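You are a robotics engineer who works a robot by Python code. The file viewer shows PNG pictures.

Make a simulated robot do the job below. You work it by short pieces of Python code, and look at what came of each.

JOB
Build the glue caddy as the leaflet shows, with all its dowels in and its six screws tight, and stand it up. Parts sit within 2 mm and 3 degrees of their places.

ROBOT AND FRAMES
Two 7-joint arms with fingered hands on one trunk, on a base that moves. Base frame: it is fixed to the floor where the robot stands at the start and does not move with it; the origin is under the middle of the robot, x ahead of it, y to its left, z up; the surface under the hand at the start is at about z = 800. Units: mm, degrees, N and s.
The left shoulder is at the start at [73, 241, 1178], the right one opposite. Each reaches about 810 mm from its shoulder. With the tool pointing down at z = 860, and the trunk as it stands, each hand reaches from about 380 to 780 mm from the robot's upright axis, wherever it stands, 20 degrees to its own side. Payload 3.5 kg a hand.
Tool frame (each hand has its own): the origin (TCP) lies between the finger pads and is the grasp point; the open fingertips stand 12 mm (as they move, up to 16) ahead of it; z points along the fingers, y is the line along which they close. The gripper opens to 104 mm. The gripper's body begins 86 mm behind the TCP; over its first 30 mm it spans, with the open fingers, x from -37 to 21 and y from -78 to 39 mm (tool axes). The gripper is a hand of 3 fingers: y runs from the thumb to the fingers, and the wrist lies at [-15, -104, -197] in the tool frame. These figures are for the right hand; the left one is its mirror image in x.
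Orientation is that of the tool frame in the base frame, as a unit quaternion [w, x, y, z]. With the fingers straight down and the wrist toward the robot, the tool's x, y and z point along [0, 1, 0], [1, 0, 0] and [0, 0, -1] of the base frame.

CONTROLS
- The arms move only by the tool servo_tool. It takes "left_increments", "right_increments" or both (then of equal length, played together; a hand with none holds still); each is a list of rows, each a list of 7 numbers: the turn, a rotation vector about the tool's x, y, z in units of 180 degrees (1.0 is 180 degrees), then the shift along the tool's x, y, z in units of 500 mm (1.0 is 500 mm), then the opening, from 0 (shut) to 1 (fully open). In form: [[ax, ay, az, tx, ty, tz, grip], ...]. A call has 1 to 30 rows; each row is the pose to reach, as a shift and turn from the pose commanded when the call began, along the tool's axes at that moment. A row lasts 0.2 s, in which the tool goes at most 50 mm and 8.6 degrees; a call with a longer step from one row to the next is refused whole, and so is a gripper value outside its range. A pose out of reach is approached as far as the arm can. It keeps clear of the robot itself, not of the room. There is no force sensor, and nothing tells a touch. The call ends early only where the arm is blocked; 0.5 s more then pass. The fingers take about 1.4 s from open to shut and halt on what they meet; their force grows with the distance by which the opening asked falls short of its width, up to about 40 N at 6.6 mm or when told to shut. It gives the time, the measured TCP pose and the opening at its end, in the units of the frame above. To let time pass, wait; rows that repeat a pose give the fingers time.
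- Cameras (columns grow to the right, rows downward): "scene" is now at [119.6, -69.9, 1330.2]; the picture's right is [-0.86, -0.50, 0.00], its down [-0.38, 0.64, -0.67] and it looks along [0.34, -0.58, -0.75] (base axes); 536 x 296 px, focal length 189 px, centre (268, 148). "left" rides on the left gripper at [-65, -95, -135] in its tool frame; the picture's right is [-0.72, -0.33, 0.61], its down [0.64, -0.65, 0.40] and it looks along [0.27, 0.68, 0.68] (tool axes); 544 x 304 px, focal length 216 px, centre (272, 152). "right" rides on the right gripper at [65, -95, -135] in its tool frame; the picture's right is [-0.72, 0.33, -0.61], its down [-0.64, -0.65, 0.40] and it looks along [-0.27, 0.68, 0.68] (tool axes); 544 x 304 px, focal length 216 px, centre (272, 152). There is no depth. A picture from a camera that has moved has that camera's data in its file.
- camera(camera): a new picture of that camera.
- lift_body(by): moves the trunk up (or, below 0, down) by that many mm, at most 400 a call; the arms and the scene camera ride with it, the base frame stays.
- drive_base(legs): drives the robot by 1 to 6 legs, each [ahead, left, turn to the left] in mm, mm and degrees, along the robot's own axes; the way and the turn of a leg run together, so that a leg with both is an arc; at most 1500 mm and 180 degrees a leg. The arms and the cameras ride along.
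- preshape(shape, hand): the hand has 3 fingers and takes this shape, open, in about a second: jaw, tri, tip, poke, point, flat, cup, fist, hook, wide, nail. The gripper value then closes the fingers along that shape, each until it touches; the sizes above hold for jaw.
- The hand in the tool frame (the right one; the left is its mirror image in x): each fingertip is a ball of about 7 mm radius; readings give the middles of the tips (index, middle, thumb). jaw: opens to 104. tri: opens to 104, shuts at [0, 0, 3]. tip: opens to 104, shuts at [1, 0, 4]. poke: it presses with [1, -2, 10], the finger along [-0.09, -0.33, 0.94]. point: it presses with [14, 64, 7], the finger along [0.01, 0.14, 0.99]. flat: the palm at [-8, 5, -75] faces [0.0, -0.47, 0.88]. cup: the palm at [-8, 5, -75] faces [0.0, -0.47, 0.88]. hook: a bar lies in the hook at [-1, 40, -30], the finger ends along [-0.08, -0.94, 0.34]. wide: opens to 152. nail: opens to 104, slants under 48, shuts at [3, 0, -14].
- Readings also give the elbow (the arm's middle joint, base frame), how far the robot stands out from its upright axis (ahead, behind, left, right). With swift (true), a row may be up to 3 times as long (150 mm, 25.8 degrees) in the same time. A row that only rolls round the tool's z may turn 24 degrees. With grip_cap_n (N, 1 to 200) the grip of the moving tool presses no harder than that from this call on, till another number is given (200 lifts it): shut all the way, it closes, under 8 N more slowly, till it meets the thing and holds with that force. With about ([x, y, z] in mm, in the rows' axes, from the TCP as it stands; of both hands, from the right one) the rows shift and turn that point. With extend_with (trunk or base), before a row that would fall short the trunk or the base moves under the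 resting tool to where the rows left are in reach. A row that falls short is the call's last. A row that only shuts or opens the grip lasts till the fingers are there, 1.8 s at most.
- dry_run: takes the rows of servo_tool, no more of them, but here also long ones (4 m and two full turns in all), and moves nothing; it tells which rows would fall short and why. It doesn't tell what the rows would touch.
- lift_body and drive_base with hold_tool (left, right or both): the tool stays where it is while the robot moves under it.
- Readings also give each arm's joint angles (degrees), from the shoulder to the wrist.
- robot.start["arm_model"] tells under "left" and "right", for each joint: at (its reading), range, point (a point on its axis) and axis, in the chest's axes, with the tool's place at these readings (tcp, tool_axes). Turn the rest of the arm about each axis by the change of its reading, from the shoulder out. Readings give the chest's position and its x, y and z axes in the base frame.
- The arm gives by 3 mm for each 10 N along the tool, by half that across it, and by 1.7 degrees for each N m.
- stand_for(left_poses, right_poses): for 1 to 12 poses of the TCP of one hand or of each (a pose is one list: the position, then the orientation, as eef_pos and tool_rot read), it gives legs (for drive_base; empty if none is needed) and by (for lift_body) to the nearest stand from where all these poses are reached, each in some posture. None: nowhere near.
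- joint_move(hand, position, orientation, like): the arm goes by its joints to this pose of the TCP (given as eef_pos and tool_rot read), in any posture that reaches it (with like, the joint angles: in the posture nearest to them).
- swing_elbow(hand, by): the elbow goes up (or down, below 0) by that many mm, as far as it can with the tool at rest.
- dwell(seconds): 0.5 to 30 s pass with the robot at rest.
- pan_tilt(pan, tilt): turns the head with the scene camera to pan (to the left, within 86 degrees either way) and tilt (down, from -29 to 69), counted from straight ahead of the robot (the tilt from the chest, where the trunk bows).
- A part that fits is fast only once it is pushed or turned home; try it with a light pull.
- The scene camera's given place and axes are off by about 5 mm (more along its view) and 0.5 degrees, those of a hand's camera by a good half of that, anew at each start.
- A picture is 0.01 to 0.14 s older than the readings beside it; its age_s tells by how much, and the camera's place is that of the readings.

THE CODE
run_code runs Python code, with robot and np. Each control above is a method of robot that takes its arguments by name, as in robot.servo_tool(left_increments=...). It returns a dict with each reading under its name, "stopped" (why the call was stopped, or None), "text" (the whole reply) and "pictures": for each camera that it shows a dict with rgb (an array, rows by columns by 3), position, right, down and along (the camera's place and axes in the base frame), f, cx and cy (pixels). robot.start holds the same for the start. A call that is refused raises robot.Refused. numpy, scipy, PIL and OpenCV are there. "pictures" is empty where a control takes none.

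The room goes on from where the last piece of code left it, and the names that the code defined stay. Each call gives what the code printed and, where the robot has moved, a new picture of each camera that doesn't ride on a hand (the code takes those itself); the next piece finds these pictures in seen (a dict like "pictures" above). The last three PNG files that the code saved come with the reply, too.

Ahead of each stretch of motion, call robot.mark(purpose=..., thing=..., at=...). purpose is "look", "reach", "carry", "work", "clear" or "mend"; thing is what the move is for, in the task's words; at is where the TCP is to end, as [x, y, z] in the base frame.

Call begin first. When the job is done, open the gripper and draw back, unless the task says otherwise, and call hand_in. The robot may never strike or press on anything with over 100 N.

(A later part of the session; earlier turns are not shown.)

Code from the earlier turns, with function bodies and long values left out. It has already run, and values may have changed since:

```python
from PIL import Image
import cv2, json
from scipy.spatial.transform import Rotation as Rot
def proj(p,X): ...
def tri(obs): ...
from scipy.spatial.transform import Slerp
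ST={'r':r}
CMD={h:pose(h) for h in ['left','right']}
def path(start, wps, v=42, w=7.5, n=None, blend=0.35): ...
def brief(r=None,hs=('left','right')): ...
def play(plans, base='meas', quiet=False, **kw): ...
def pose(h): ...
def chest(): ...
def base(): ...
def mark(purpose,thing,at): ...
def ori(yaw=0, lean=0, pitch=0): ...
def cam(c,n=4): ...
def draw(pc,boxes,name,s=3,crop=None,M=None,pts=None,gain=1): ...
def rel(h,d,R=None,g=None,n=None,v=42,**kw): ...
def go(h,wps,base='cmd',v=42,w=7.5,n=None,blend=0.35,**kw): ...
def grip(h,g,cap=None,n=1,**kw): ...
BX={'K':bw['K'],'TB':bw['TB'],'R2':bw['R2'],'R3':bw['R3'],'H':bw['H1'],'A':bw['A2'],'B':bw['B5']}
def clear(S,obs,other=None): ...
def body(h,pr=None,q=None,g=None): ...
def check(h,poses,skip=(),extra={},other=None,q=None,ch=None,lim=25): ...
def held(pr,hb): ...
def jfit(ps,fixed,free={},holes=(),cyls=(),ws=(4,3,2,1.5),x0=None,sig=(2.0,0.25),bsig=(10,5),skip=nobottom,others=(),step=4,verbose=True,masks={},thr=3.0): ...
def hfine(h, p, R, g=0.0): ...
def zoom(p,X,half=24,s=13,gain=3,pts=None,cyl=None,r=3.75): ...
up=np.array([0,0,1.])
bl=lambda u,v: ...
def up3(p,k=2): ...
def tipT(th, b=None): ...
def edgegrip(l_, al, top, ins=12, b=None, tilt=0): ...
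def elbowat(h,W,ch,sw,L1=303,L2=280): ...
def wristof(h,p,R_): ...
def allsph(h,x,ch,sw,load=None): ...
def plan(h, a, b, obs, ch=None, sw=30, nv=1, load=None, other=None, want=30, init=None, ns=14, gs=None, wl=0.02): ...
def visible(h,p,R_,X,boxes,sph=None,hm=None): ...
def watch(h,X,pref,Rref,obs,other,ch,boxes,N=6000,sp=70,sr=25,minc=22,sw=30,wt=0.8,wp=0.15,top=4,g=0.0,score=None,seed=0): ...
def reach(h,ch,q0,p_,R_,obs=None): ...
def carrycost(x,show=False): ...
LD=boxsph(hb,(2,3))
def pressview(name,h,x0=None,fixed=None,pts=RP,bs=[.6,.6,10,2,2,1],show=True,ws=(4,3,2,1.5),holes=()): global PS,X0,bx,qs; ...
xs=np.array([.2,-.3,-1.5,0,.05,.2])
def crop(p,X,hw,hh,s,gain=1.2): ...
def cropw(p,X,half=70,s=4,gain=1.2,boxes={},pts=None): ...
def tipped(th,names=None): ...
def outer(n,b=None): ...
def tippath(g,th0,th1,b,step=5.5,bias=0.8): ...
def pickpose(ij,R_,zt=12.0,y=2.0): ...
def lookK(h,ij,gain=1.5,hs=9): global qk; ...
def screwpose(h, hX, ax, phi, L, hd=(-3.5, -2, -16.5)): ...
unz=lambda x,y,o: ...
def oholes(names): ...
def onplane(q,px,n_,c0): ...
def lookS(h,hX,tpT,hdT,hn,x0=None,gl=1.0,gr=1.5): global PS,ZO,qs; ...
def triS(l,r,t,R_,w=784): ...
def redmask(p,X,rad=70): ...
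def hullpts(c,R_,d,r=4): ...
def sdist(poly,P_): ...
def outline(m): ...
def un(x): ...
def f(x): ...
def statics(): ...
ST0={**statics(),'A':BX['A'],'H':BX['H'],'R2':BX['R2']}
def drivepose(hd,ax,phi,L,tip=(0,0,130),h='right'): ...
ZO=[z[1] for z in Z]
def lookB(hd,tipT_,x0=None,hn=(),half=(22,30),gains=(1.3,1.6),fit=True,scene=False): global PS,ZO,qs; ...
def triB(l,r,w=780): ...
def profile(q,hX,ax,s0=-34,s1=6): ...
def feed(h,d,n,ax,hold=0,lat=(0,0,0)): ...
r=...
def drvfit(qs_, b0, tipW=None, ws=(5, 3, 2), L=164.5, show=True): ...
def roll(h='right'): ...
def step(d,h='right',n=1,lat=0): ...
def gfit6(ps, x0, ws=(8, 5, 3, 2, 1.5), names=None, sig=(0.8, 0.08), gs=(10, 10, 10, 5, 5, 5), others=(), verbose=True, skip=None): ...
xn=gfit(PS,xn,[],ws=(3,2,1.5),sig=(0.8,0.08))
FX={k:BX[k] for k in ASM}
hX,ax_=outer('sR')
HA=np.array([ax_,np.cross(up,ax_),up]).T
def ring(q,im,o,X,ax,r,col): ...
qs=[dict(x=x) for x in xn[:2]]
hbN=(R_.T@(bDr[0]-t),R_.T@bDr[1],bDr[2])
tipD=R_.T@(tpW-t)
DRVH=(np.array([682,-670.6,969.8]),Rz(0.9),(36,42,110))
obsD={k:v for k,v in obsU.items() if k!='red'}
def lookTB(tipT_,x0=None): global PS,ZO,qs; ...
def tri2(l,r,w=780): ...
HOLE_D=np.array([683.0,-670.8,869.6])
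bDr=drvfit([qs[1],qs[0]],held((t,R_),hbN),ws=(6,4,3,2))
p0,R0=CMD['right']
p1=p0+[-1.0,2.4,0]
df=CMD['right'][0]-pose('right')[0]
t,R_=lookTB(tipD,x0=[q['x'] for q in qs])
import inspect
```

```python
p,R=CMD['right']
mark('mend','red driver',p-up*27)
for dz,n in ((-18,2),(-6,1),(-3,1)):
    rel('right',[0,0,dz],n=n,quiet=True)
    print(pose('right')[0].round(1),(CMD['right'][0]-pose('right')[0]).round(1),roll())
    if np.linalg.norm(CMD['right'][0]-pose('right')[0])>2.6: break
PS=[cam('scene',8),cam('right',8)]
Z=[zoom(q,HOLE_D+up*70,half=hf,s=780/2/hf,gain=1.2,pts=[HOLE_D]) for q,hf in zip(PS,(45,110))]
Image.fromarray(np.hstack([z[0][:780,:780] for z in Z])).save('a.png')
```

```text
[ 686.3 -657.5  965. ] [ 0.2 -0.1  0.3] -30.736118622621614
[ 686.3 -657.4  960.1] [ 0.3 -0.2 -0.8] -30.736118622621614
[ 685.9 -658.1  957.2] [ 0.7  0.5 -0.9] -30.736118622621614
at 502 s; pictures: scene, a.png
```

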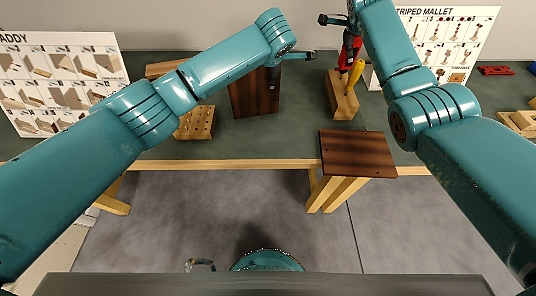

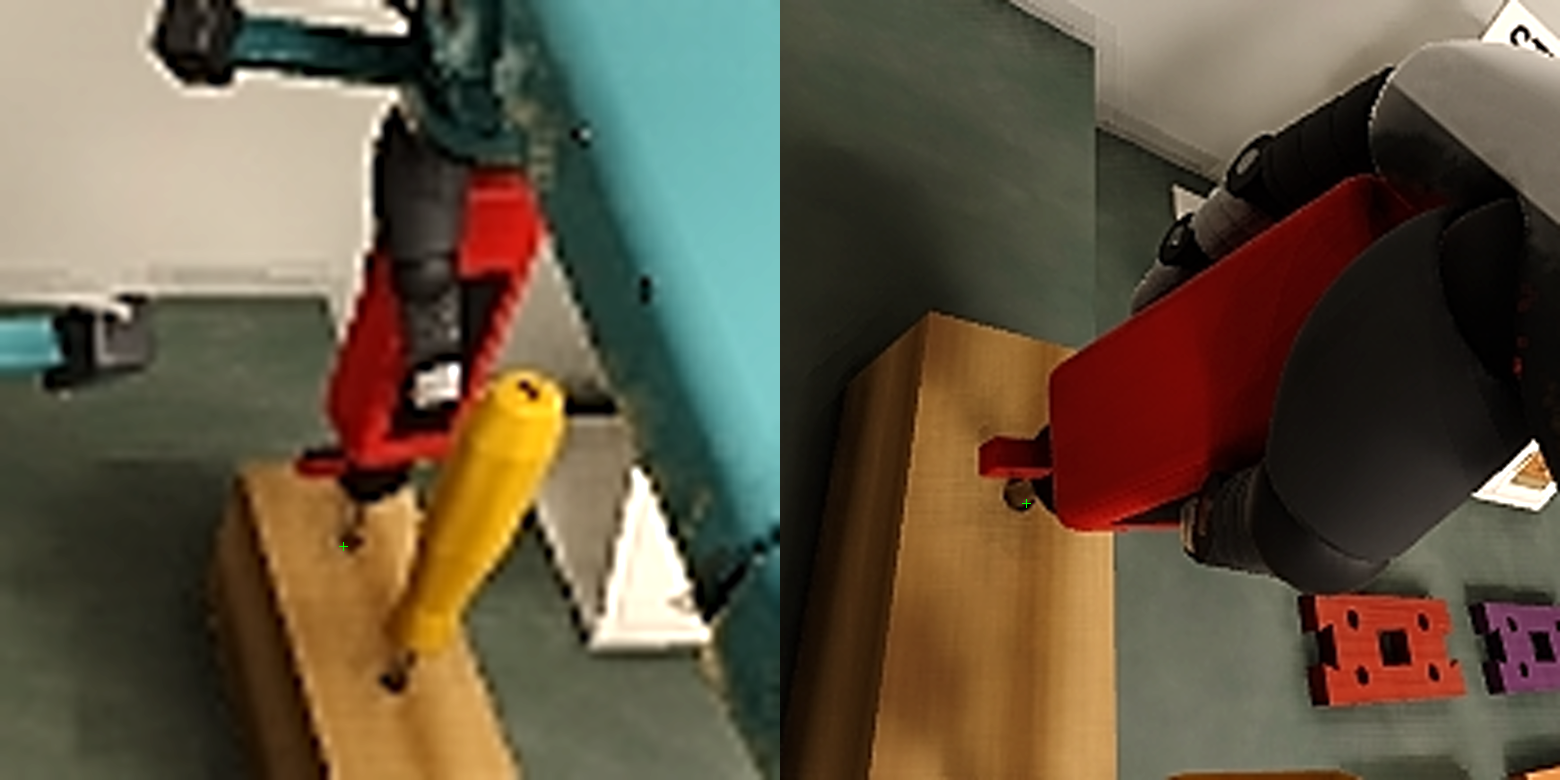

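```python
p,R=CMD['right']; R1=ori(0.9)
obs={'drv':DRVH,'yellow':statics()['yellow']}
W=[(np.array([682,-669,958.]),R1,0.7)]
for y in path((p,R,0.7),W,v=42,w=7.5): print({k:round(v,1) for k,v in clear(hfine('right',*y),obs).items()})
for z in (958,950,945): print(z,{k:round(v,1) for k,v in clear(hfine('right',np.array([682,-669,z]),R1,0.7),obs).items()})
grip('right',0.7)
go('right',W)
PS=[cam('scene',8),cam('right',8)]
qs,_=jfit(PS,{'TB':BX['TB']},{},ws=(4,3,2,1.5),x0=[xs,np.zeros(6)],sig=(1.5,0.15),verbose=True)
print(qs[1]['tcp'][0])
Z=[zoom(q,HOLE_D+up*100,half=hf,s=780/2/hf,gain=1.2,pts=[HOLE_D]) for q,hf in zip(qs,(45,140))]
Image.fromarray(np.hstack([z[0][:780,:780] for z in Z])).save('a.png')
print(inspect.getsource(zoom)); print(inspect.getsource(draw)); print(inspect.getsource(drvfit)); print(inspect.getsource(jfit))
```

```text
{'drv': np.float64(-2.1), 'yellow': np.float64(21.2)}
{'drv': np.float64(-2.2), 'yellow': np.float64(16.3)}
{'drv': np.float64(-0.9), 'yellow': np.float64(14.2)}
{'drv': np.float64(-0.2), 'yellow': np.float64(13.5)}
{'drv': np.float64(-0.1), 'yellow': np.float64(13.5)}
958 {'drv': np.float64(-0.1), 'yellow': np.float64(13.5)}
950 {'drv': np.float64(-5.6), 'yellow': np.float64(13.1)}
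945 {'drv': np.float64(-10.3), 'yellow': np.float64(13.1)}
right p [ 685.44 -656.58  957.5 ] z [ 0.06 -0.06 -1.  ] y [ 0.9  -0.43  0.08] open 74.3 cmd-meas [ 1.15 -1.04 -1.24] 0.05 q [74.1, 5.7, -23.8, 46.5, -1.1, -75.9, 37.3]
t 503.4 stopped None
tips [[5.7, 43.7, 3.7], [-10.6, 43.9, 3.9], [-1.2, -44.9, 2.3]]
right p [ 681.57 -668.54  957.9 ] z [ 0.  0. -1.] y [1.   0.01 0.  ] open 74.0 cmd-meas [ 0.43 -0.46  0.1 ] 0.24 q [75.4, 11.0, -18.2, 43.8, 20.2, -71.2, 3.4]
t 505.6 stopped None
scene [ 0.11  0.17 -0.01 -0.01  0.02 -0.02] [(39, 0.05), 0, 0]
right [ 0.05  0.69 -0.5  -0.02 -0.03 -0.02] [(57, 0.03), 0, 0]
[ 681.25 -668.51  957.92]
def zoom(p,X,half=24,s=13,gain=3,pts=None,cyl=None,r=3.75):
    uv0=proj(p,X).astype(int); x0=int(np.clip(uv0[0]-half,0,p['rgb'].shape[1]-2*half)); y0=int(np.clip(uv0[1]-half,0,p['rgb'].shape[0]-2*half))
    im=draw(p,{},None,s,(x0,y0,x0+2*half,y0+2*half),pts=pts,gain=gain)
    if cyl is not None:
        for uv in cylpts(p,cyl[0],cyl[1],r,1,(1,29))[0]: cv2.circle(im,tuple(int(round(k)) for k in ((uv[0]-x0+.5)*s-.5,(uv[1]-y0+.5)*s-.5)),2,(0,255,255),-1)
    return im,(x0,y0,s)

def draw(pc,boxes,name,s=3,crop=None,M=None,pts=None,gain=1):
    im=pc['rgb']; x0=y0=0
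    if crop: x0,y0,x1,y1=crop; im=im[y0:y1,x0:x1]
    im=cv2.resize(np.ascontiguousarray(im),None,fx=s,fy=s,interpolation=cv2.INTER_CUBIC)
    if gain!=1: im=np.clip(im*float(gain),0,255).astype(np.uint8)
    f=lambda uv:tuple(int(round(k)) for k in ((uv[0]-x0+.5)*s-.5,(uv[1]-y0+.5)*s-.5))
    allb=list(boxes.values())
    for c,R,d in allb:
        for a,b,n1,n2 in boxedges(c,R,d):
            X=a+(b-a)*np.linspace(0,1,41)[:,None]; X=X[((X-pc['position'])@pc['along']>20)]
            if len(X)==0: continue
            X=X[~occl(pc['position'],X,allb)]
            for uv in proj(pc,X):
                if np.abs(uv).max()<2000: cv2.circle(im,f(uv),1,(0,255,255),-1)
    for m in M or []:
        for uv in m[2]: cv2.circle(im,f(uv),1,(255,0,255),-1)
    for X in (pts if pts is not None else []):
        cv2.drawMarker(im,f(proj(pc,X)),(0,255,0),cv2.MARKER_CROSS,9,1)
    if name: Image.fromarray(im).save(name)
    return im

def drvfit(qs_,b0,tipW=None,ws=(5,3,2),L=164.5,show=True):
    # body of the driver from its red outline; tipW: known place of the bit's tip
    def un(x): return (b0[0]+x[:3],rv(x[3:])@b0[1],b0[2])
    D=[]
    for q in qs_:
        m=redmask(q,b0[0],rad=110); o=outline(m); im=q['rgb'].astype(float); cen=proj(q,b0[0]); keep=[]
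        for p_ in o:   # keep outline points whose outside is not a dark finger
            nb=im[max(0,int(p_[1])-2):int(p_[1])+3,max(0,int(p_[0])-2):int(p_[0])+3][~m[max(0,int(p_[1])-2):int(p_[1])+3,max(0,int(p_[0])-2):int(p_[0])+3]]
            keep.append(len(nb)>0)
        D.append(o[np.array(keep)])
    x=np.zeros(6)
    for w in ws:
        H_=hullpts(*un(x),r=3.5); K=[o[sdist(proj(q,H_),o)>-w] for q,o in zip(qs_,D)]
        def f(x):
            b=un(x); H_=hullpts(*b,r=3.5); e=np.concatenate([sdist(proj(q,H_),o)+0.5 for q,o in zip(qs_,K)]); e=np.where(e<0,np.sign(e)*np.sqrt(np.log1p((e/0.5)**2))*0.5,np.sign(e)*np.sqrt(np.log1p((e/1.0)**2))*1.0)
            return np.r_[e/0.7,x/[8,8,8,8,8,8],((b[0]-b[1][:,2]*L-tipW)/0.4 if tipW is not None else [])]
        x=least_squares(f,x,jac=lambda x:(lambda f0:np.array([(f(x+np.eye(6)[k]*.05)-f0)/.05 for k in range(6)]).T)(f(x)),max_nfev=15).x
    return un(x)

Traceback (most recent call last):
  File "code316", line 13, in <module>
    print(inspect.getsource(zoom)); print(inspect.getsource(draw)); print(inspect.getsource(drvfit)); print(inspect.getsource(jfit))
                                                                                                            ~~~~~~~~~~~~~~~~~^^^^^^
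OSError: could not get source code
at 506 s; pictures: scene, a.png
```

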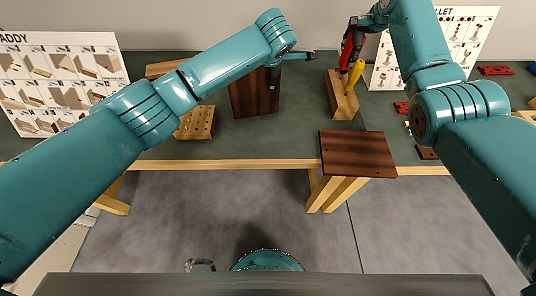

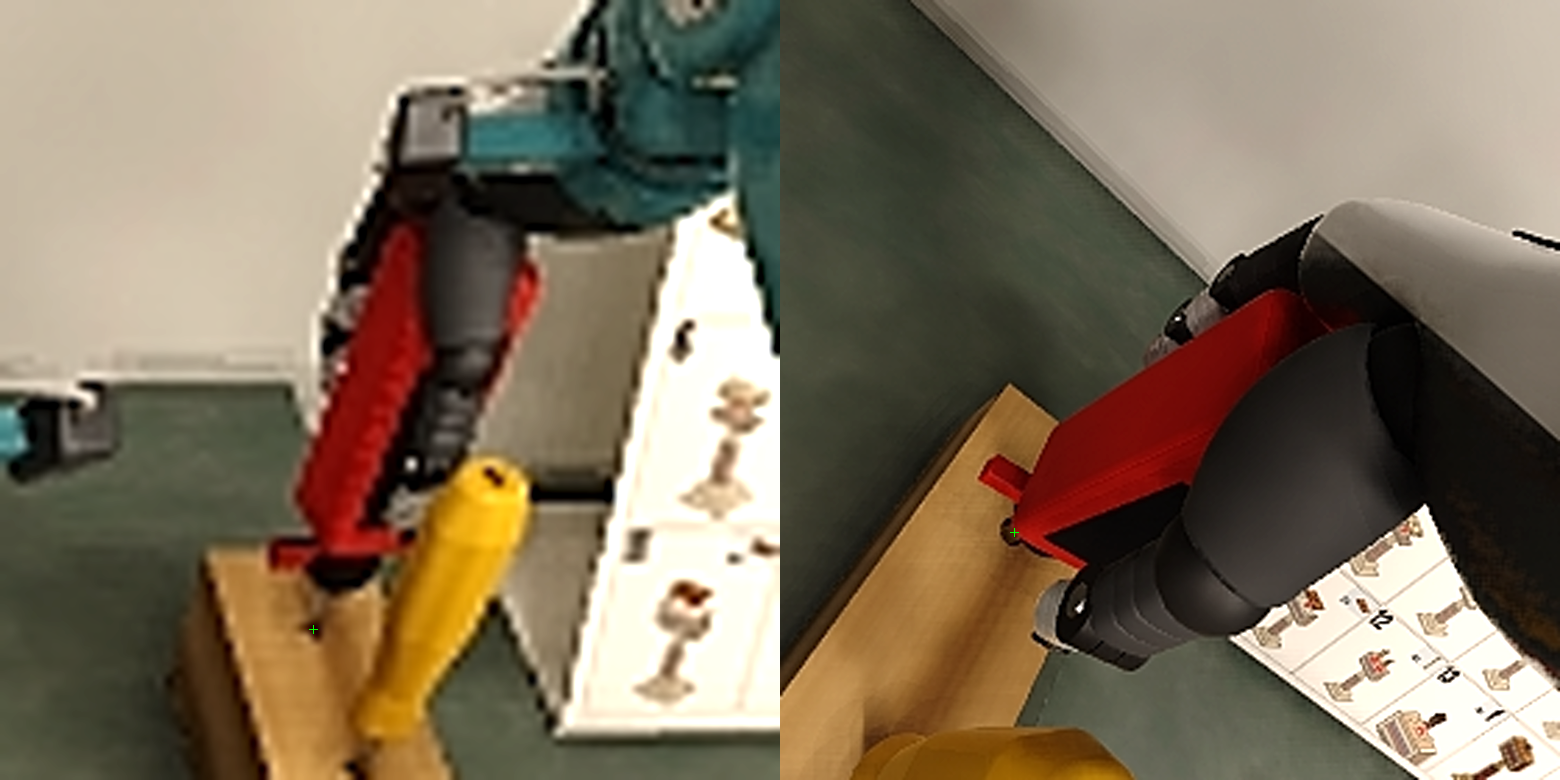

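```python
b=drvfit(qs,DRVH,tipW=np.array([683,-670.8,805.3]))
print(b[0].round(1),np.degrees(Rot.from_matrix(b[1]).as_rotvec()).round(1))
Z=[]
for q,hf in zip(qs,(40,110)):
    uv=proj(q,b[0]).astype(int); x0=max(0,uv[0]-hf); y0=max(0,uv[1]-hf)
    Z.append(draw(q,{'d':b},None,390/hf,(x0,y0,x0+2*hf,y0+2*hf),gain=1.4)[:780,:780])
Image.fromarray(np.hstack(Z)).save('a.png')
```

```text
[ 675.1 -664.6  969.7] [ -1.1  -3.2 -23. ]
at 506 s; pictures: a.png
```

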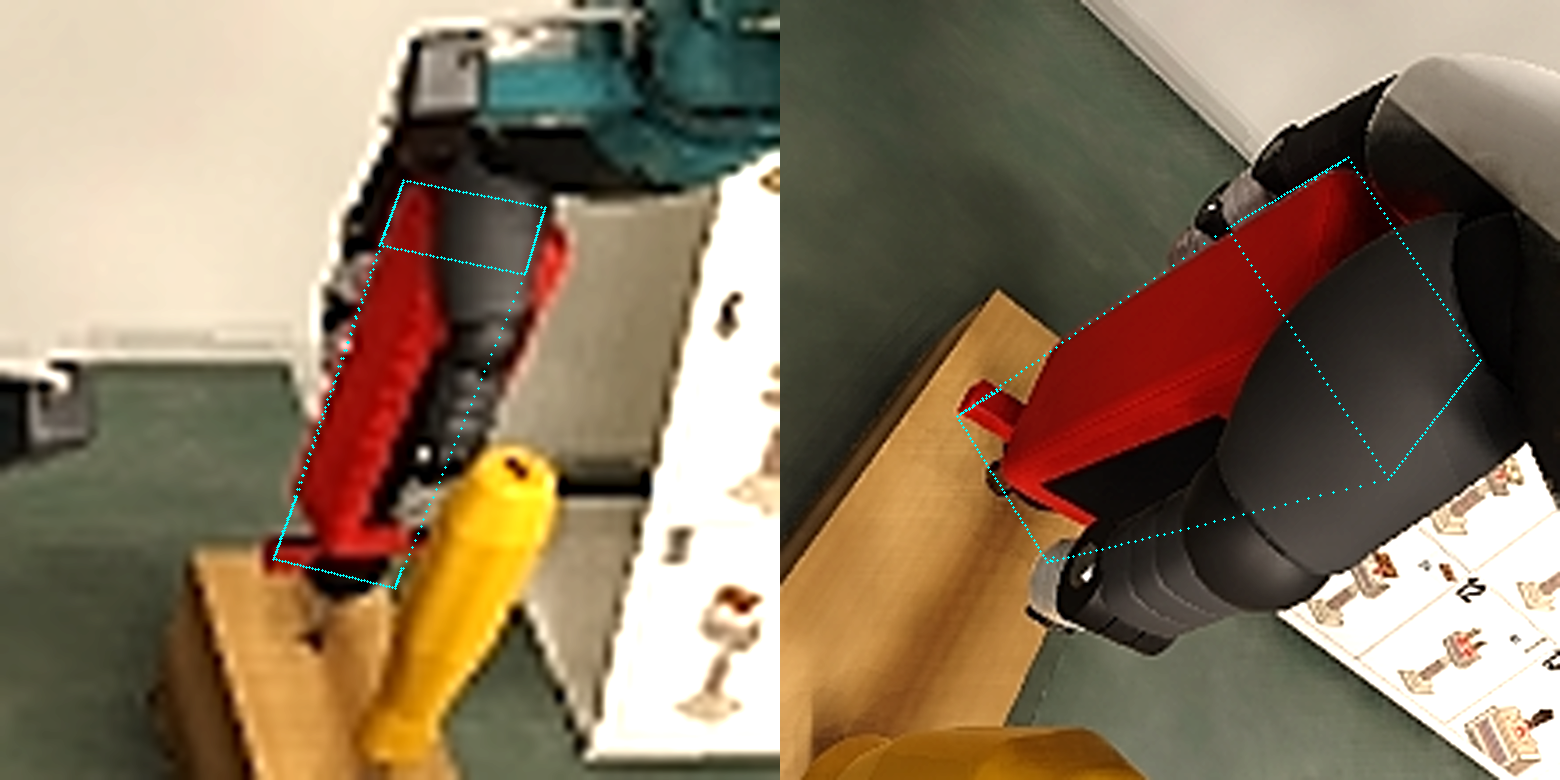

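```python
b=DRVH
Z=[]
for q,hf in zip(qs,(40,110)):
    uv=proj(q,b[0]).astype(int); x0=max(0,uv[0]-hf); y0=max(0,uv[1]-hf)
    Z.append(draw(q,{'d':b},None,390/hf,(x0,y0,x0+2*hf,y0+2*hf),gain=1.4)[:780,:780])
Image.fromarray(np.hstack(Z)).save('a.png')
```

```text
at 506 s; pictures: a.png
```

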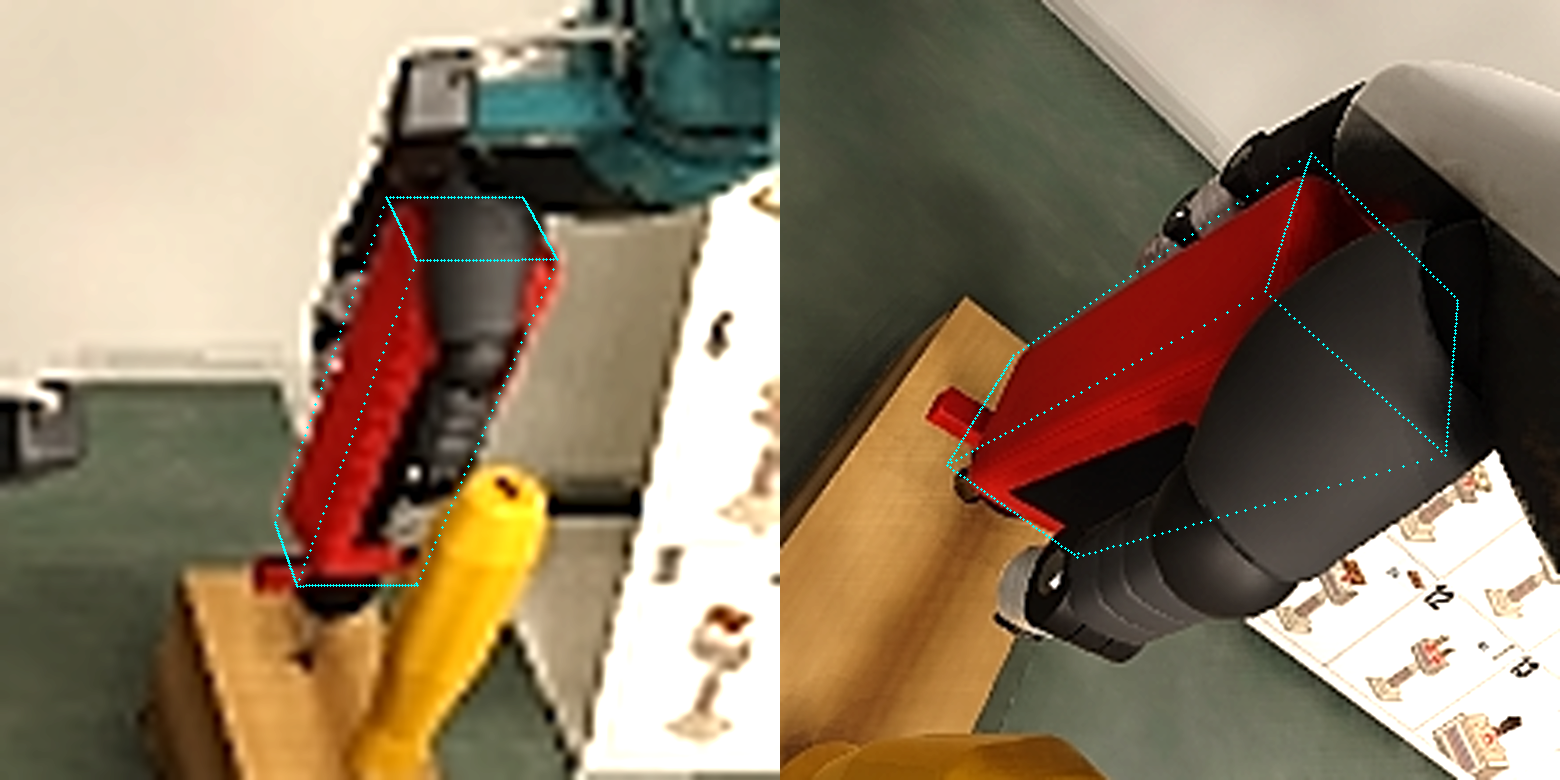

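```python
mark('mend','red driver',[682,-669,947])
for dz in (-7,-3,-3,-2,-2):
    rel('right',[0,0,dz],n=1,quiet=True)
    df=CMD['right'][0]-pose('right')[0]
    print(pose('right')[0].round(1),df.round(1),ST['r']['right_fingertips'])
    if df[2]<-1.2: break
PS=[cam('scene',8),cam('right',8)]
qs,_=jfit(PS,{'TB':BX['TB']},{},ws=(4,3,2,1.5),x0=[xs,np.zeros(6)],sig=(1.5,0.15),verbose=True)
def showD(b=DRVH):
    Z=[]
    for q,hf in zip(qs,(40,110)):
        uv=proj(q,b[0]).astype(int); x0=max(0,uv[0]-hf); y0=max(0,uv[1]-hf)
        Z.append(draw(q,{'d':b},None,390/hf,(x0,y0,x0+2*hf,y0+2*hf),gain=1.4)[:780,:780])
    Image.fromarray(np.hstack(Z)).save('a.png')
showD()
```

```text
[ 682.1 -668.6  951.8] [-0.1 -0.4 -0.8] [[5.7, 43.7, 3.7], [-10.6, 43.9, 3.9], [0.0, -44.8, 2.8]]
[ 683.9 -669.3  951.5] [-1.9  0.3 -3.5] [[5.7, 43.7, 3.7], [-10.6, 43.9, 3.9], [0.0, -44.8, 2.8]]
scene [-0.12  0.52 -0.45  0.03  0.02 -0.  ] [(42, 0.05), 0, 0]
right [ 0.31  0.35  0.22  0.    0.   -0.  ] [(54, 0.03), 0, 0]
at 508 s; pictures: scene, a.png
```

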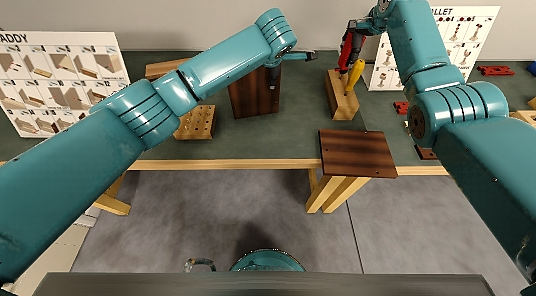

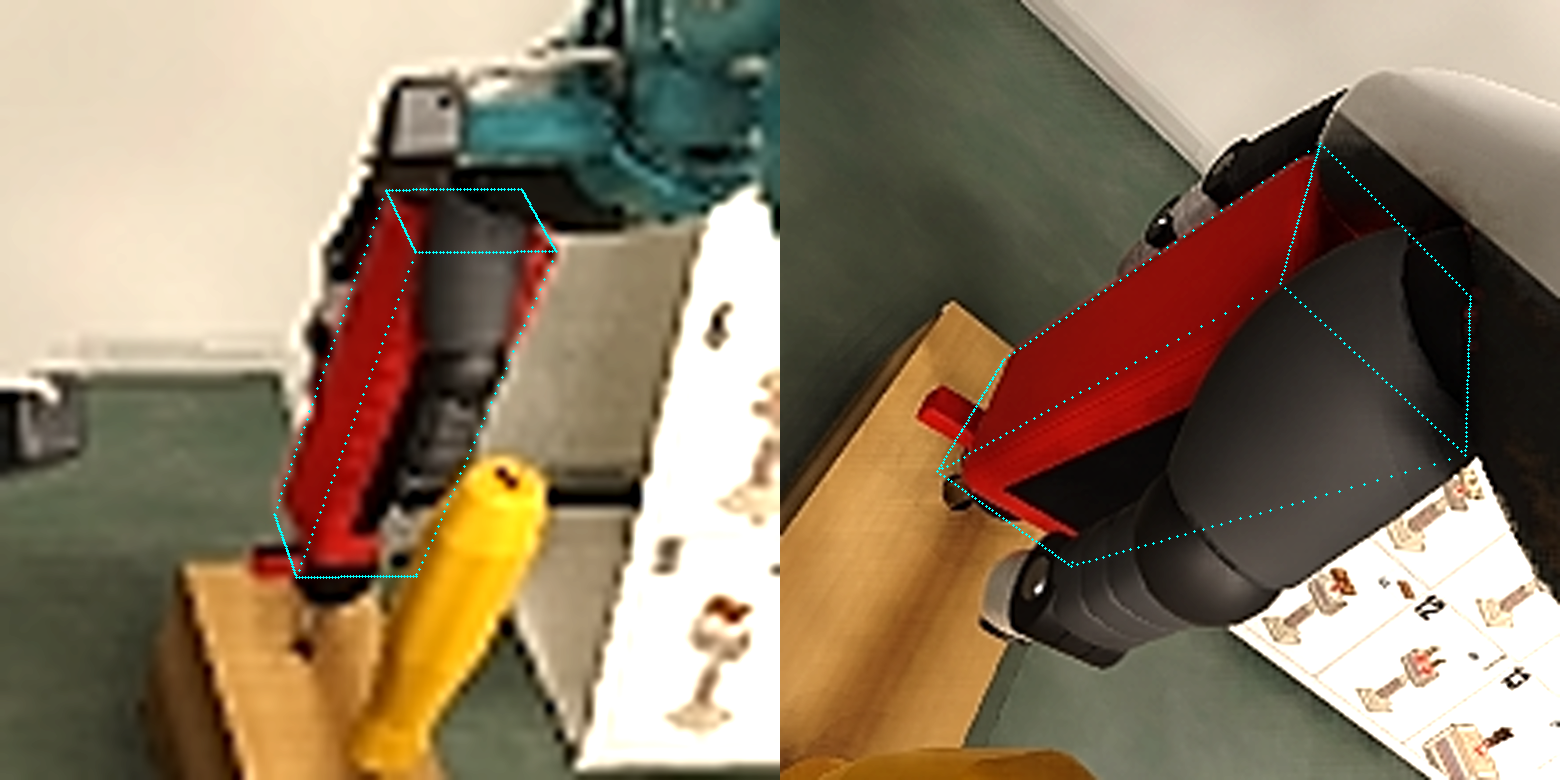

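```python
p,R=CMD['right']; p=np.array([682.3,-669.2,950.2])
play({'right':[(p,R,0.7),(p,R,0.0)]},'cmd',grip_cap_n=40)
print(ST['r']['right_fingertips'],roll())
PS=[cam('scene',8),cam('right',8)]
qs,_=jfit(PS,{'TB':BX['TB']},{},ws=(4,3,2,1.5),x0=[xs,np.zeros(6)],sig=(1.5,0.15),verbose=True)
showD()
t,R_=qs[1]['tcp']; tipD=R_.T@(np.array([683,-670.8,805.3])-t); print('tipD',tipD.round(1))
print(hX,ax_,HA)
```

```text
right p [ 684.22 -669.    951.8 ] z [ 0.01  0.   -1.  ] y [1.   0.01 0.01] open 50.3 cmd-meas [-1.92 -0.2  -1.6 ] 0.58 q [74.8, 10.9, -18.2, 43.7, 20.2, -70.1, 3.3]
t 511.5 stopped None
[[5.5, 25.0, 3.9], [-11.4, 28.7, 3.7], [-0.1, -40.2, 3.6]] 2.435391075500143
scene [-0.19  0.47 -0.41  0.05  0.01  0.01] [(40, 0.08), 0, 0]
right [ 0.58 -0.5  -0.68  0.    0.01 -0.  ] [(56, 0.02), 0, 0]
tipD [ -1.8  -6.2 146.9]
[ 578.78 -437.57  858.2 ] [0.98 0.21 0.  ] [[ 0.98 -0.21  0.  ]
 [ 0.21  0.98  0.  ]
 [ 0.    0.    1.  ]]
at 513 s; pictures: scene, a.png
```

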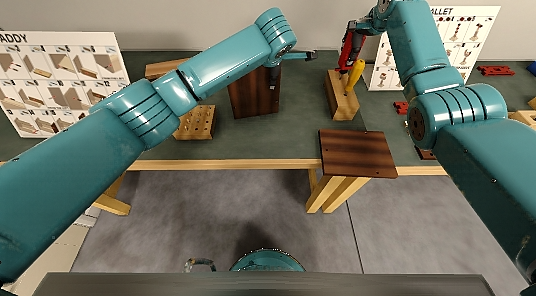

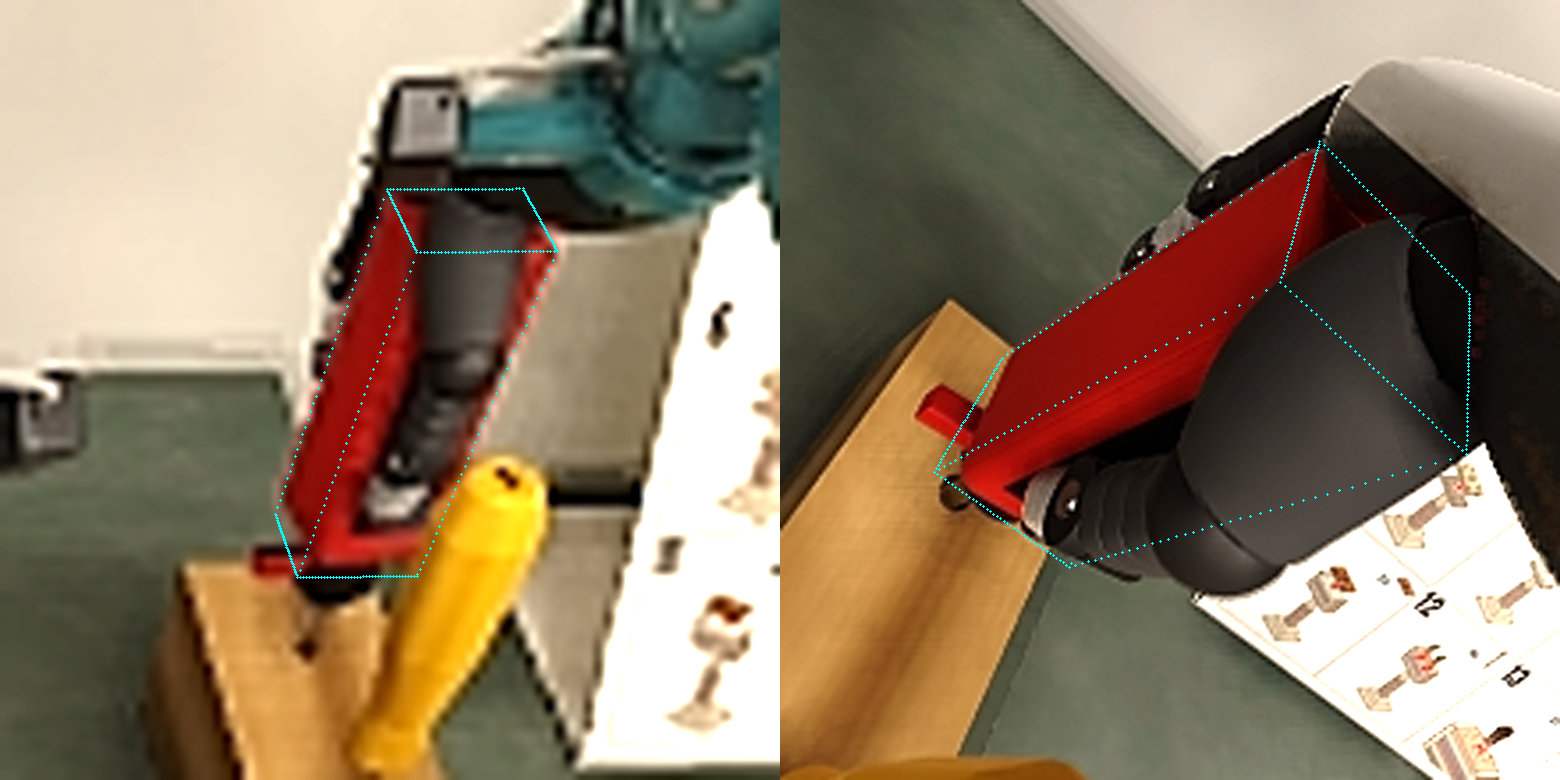

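```python
r=robot.camera(camera='right'); print(r['right_fingertips'],r['right_opening'],r['t']); print(r['text'][:1500])
PS=[cam('scene',8),cam('right',8),cam('left',4)]
Image.fromarray(cv2.resize(PS[1]['rgb'],None,fx=2.8,fy=2.8,interpolation=cv2.INTER_CUBIC)).save('a.png')
Image.fromarray(cv2.resize(PS[2]['rgb'],None,fx=2.8,fy=2.8,interpolation=cv2.INTER_CUBIC)).save('b.png')
```

```text
Traceback (most recent call last):
  File "code321", line 1, in <module>
    r=robot.camera(camera='right'); print(r['right_fingertips'],r['right_opening'],r['t']); print(r['text'][:1500])
                                          ~^^^^^^^^^^^^^^^^^^^^
KeyError: 'right_fingertips'
at 515 s; pictures: none, as the robot has not moved
```

```python
print(r.keys()); print(r['text'][:1200])
PS=[cam('scene',4),cam('right',4),cam('left',2)]
Image.fromarray(cv2.resize(PS[1]['rgb'],None,fx=2.8,fy=2.8,interpolation=cv2.INTER_CUBIC)).save('a.png')
Image.fromarray(cv2.resize(PS[2]['rgb'],None,fx=2.8,fy=2.8,interpolation=cv2.INTER_CUBIC)).save('b.png')
```

```text
dict_keys(['stopped', 'text', 'taken', 'pictures'])
taken
at 517 s; pictures: a.png, b.png
```

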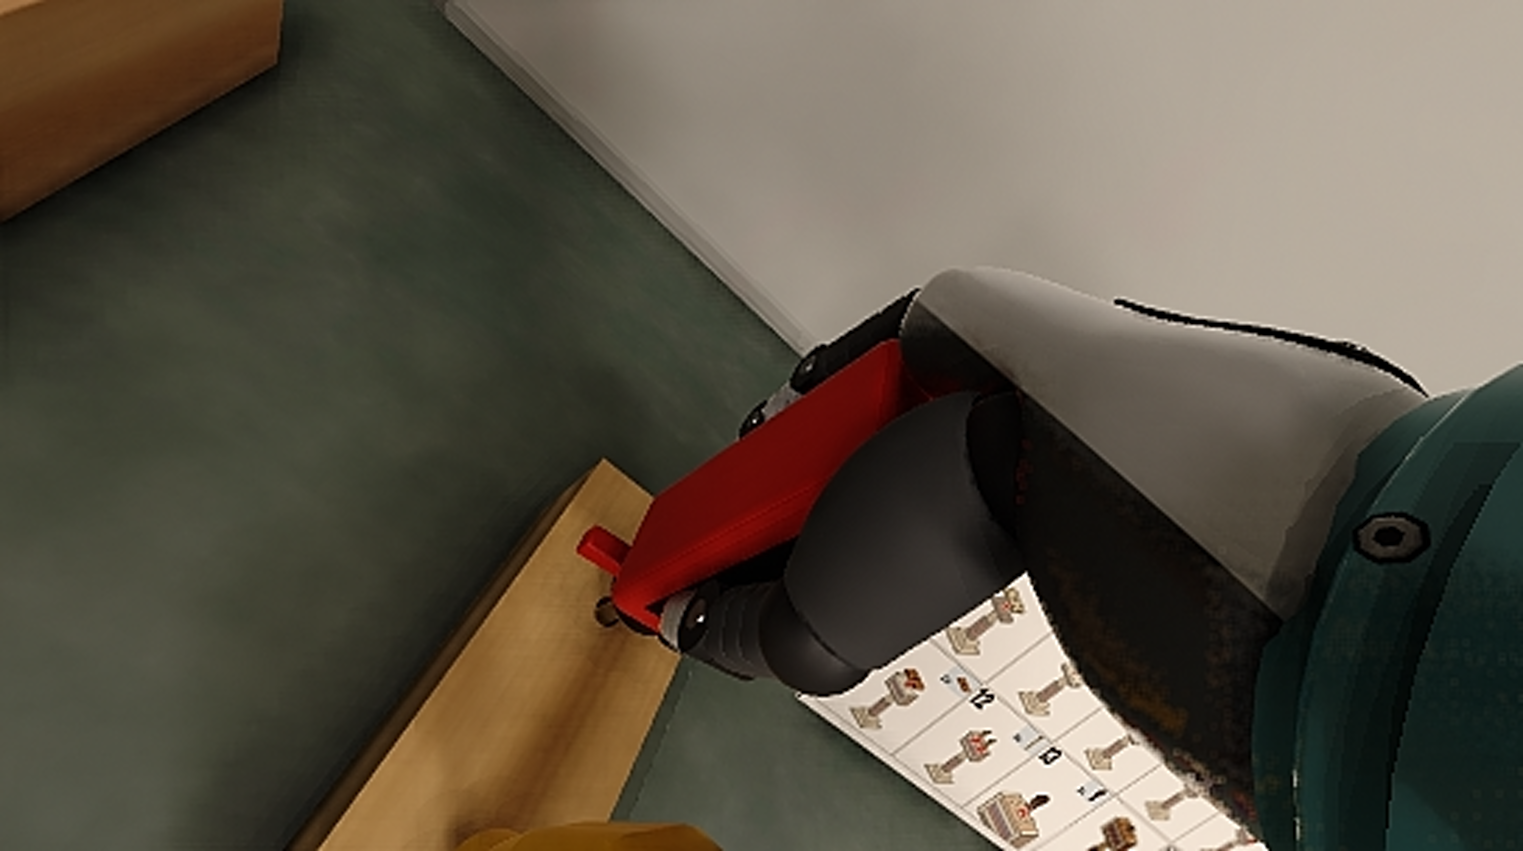

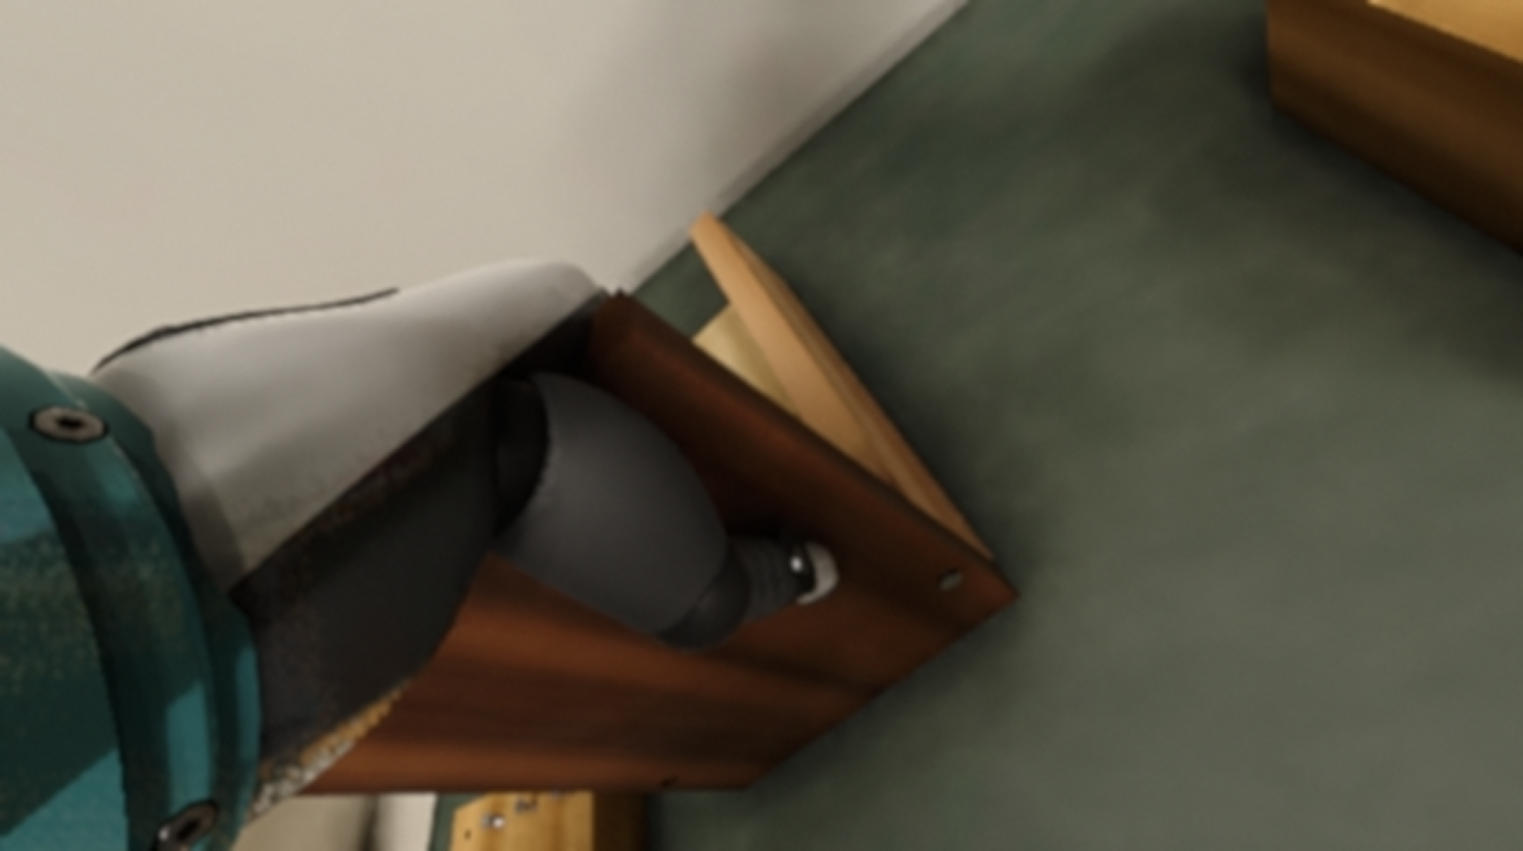

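```python
print(LD,obsD.keys())
LD=np.array([[-2,-6,z,24] for z in (-50,-25,0,20)]+[[-2,-6,45,16],[-2,-6,65,9]]+[[-2,-6,z,4] for z in range(80,148,11)],float)
pc,Rc=CMD['right']; pm,Rm=pose('right')
A_=(np.array([683.5,-669.2,951.8+76]),Rc,0.4)
goal=drivepose(hX,ax_,38,22,tip=tipD); print(goal[0].round(1))
pre=drivepose(hX,ax_,38,50,tip=tipD)
obsD={k:v for k,v in {**ST0,**FX}.items() if k not in('red',)}
oth=body('left')
V=plan('right',A_,(pre[0],pre[1],0.4),obsD,nv=2,load=LD,other=oth,want=30,init=[(np.array([595,-694,1140.]),Slerp([0,1],Rot.from_matrix([Rc,pre[1]]))(0.35).as_matrix(),0.4),(np.array([400,-579,930.]),Slerp([0,1],Rot.from_matrix([Rc,pre[1]]))(0.8).as_matrix(),0.4)])
P_=path(A_,V+[(goal[0],goal[1],0.4)],v=42,w=7.5)
q=check('right',P_,skip=('red',),lim=40)
w={}
for i,x in enumerate(P_):
    for n,v in clear(np.c_[x[0]+LD[:,:3]@x[1].T,LD[:,3]],obsD,oth).items():
        if n not in w or v<w[n][0]: w[n]=(round(v),i)
print({k:v for k,v in w.items() if v[0]<50})
```

```text
[[-116.55  -30.51   22.41   11.  ]
 [ -86.98  -30.58   18.12   11.  ]
 [ -57.41  -30.65   13.84   11.  ]
 [ -27.85  -30.72    9.55   11.  ]
 [   1.72  -30.79    5.27   11.  ]
 [  31.28  -30.85    0.98   11.  ]
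 [  60.85  -30.92   -3.3    11.  ]
 [  90.42  -30.99   -7.59   11.  ]
 [ 119.98  -31.06  -11.88   11.  ]
 [-116.5    -7.51   22.39   11.  ]
 [ -86.93   -7.58   18.1    11.  ]
 [ -57.37   -7.65   13.82   11.  ]
 [ -27.8    -7.72    9.53   11.  ]
 [   1.77   -7.78    5.24   11.  ]
 [  31.33   -7.85    0.96   11.  ]
 [  60.9    -7.92   -3.33   11.  ]
 [  90.47   -7.99   -7.61   11.  ]
 [ 120.03   -8.06  -11.9    11.  ]
 [-116.45   15.49   22.36   11.  ]
 [ -86.88   15.42   18.08   11.  ]
 [ -57.32   15.35   13.79   11.  ]
 [ -27.75   15.28    9.51   11.  ]
 [   1.82   15.22    5.22   11.  ]
 [  31.38   15.15    0.93   11.  ]
 [  60.95   15.08   -3.35   11.  ]
 [  90.52   15.01   -7.64   11.  ]
 [ 120.08   14.94  -11.92   11.  ]
 [-116.4    38.49   22.34   11.  ]
 [ -86.83   38.42   18.05   11.  ]
 [ -57.27   38.35   13.77   11.  ]
 [ -27.7    38.29    9.48   11.  ]
 [   1.87   38.22    5.2    11.  ]
 [  31.43   38.15    0.91   11.  ]
 [  61.     38.08   -3.38   11.  ]
 [  90.57   38.01   -7.66   11.  ]
 [ 120.13   37.95  -11.95   11.  ]] dict_keys(['table', 'wall', 'leaflet', 'leafbase', 'strut', 'Kp', 'TB', 'yellow', 'leaf2', 'A', 'H', 'R2', 'B', 'F', 'R3'])
[ 412.8 -469.5  852.9]
via [([585.0, -723.0, 1119.0], 9), ([382.0, -665.0, 917.0], 5)] viol 0.1
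right rows 23 ikerr 0.0 jmargin 6 q [  10.   32.  -43.  120.   11.  -30. -107.] elbow [  48. -790.  918.] {'table': (12, 22), 'yellow': (37, 1), 'A': (27, 22)}
{'table': (34, 22), 'TB': (16, 0), 'yellow': (27, 2), 'leaf2': (31, 5), 'A': (43, 19), 'B': (19, 22), 'R3': (37, 22), 'other': (45, 22)}
at 517 s; pictures: none, as the robot has not moved
```

```python
mark('mend','red driver',goal[0])
go('right',[(A_[0],A_[1],0.0)],n=3)
print(ST['r']['right_fingertips'],roll())
t,R_=lookTB(tipD)
```

```text
right p [ 682.26 -667.3  1028.1 ] z [-0.  0. -1.] y [ 1.    0.01 -0.  ] open 27.7 cmd-meas [ 1.24 -1.9  -0.3 ] 0.18 q [83.3, 10.5, -17.9, 42.5, 20.3, -78.2, 3.0]
t 518.3 stopped None
[[6.7, 19.5, 4.5], [-9.6, 21.8, 5.0], [2.5, -28.9, 2.8]] 4.567473846148843
scene [ 0.27 -1.52  0.05  0.21  0.03  0.01] [(41, 0.1), 0, 0]
right [ 3.17 -0.2   2.09  0.08  0.18 -0.04] [(67, 0.05), 0, 0]
no slip: tip-hole [-3.3 -1.7 13.5]
at 518 s; pictures: scene, a.png
```

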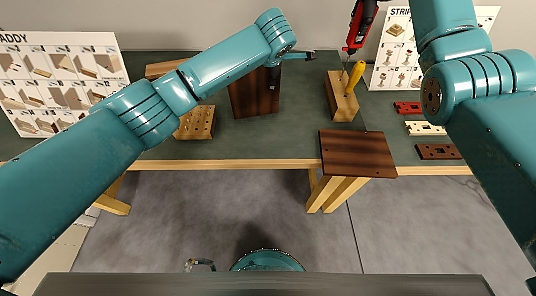

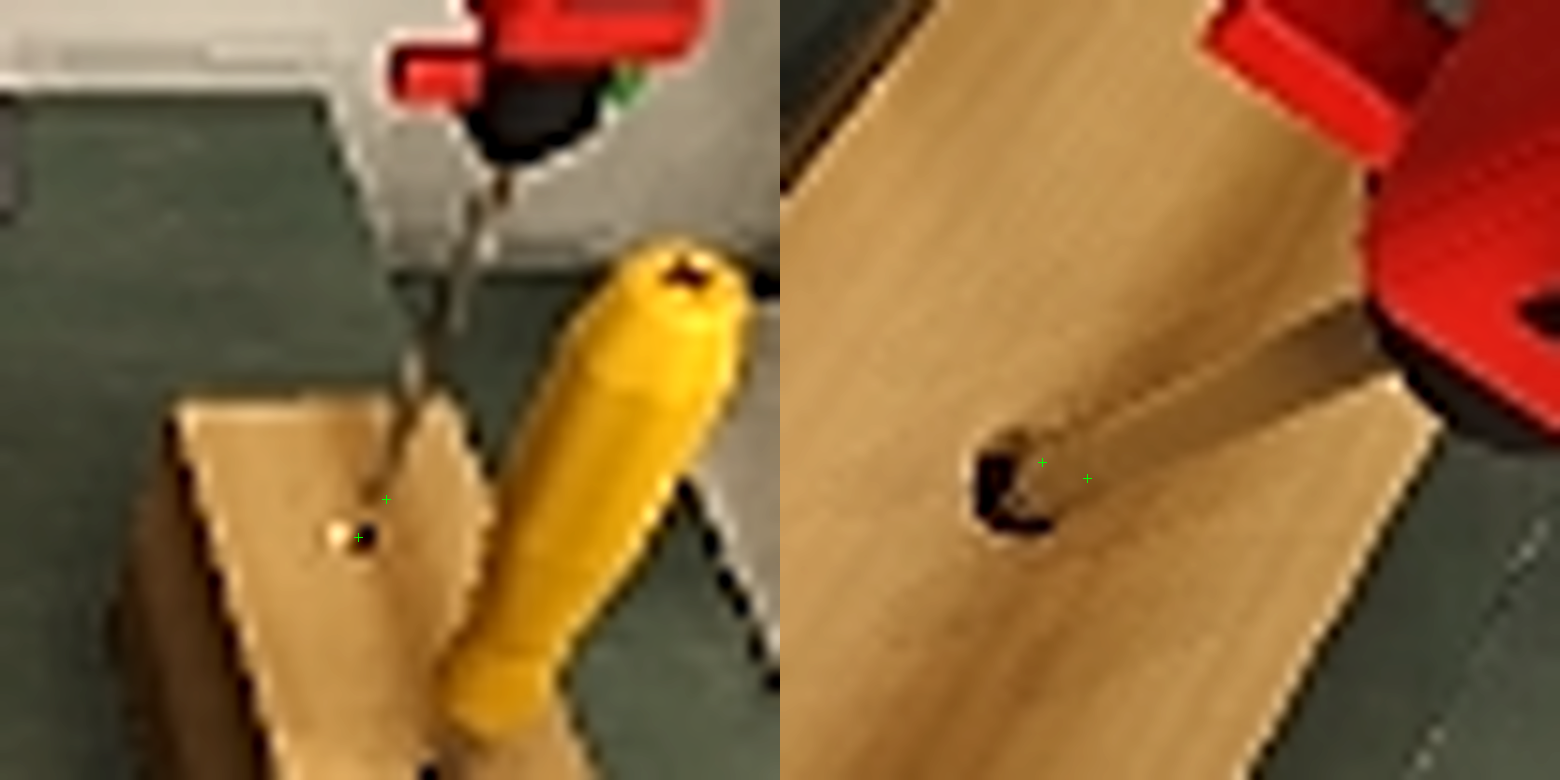

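```python
X,e=tri([(qs[0],*unz(370,505,ZO[0])),(qs[1],*unz(1015-780,495,ZO[1]))]); print(R_.T@(X-t),e)
tipD=np.array([-0.5,-3.0,147.])
goal=drivepose(hX,ax_,38,20,tip=tipD)
P_=path((*CMD['right'],0.0),[(v[0],v[1],0.0) for v in V]+[(goal[0],goal[1],0.0)],v=42,w=7.5)
play({'right':P_},'cmd')
print(ST['r']['right_fingertips'],roll())
t,R_=lookB(hX-ax_*1.5,tipD,x0=[xn[0],xn[1]],half=(22,30))
```

```text
[  3.88 -11.65 144.56] [array([0.1, 0. ]), array([-0.1, -0.1])]
right p [ 413.75 -471.29  855.6 ] z [ 0.98  0.21 -0.  ] y [-0.17  0.77 -0.62] open 27.3 cmd-meas [1.36 0.51 0.36] 0.19 q [11.4, 34.0, -44.5, 120.8, 9.4, -30.1, -104.0]
t 523.7 stopped None
[[6.8, 19.0, 3.0], [-8.7, 20.6, 4.6], [0.6, -29.4, 2.8]] 1.8050499643349105
left [-0.23 -0.08  0.43 -0.18  0.07  0.09] [(115, 0.24), 0, 0]
right [-0.53 -0.09 -1.18 -0.02 -0.08  0.1 ] [(98, 0.11), 0, 0]
no slip: bit-head [-20.66  -0.01   0.66] cmd-meas [1.43 0.22 0.36]
at 524 s; pictures: scene, a.png
```

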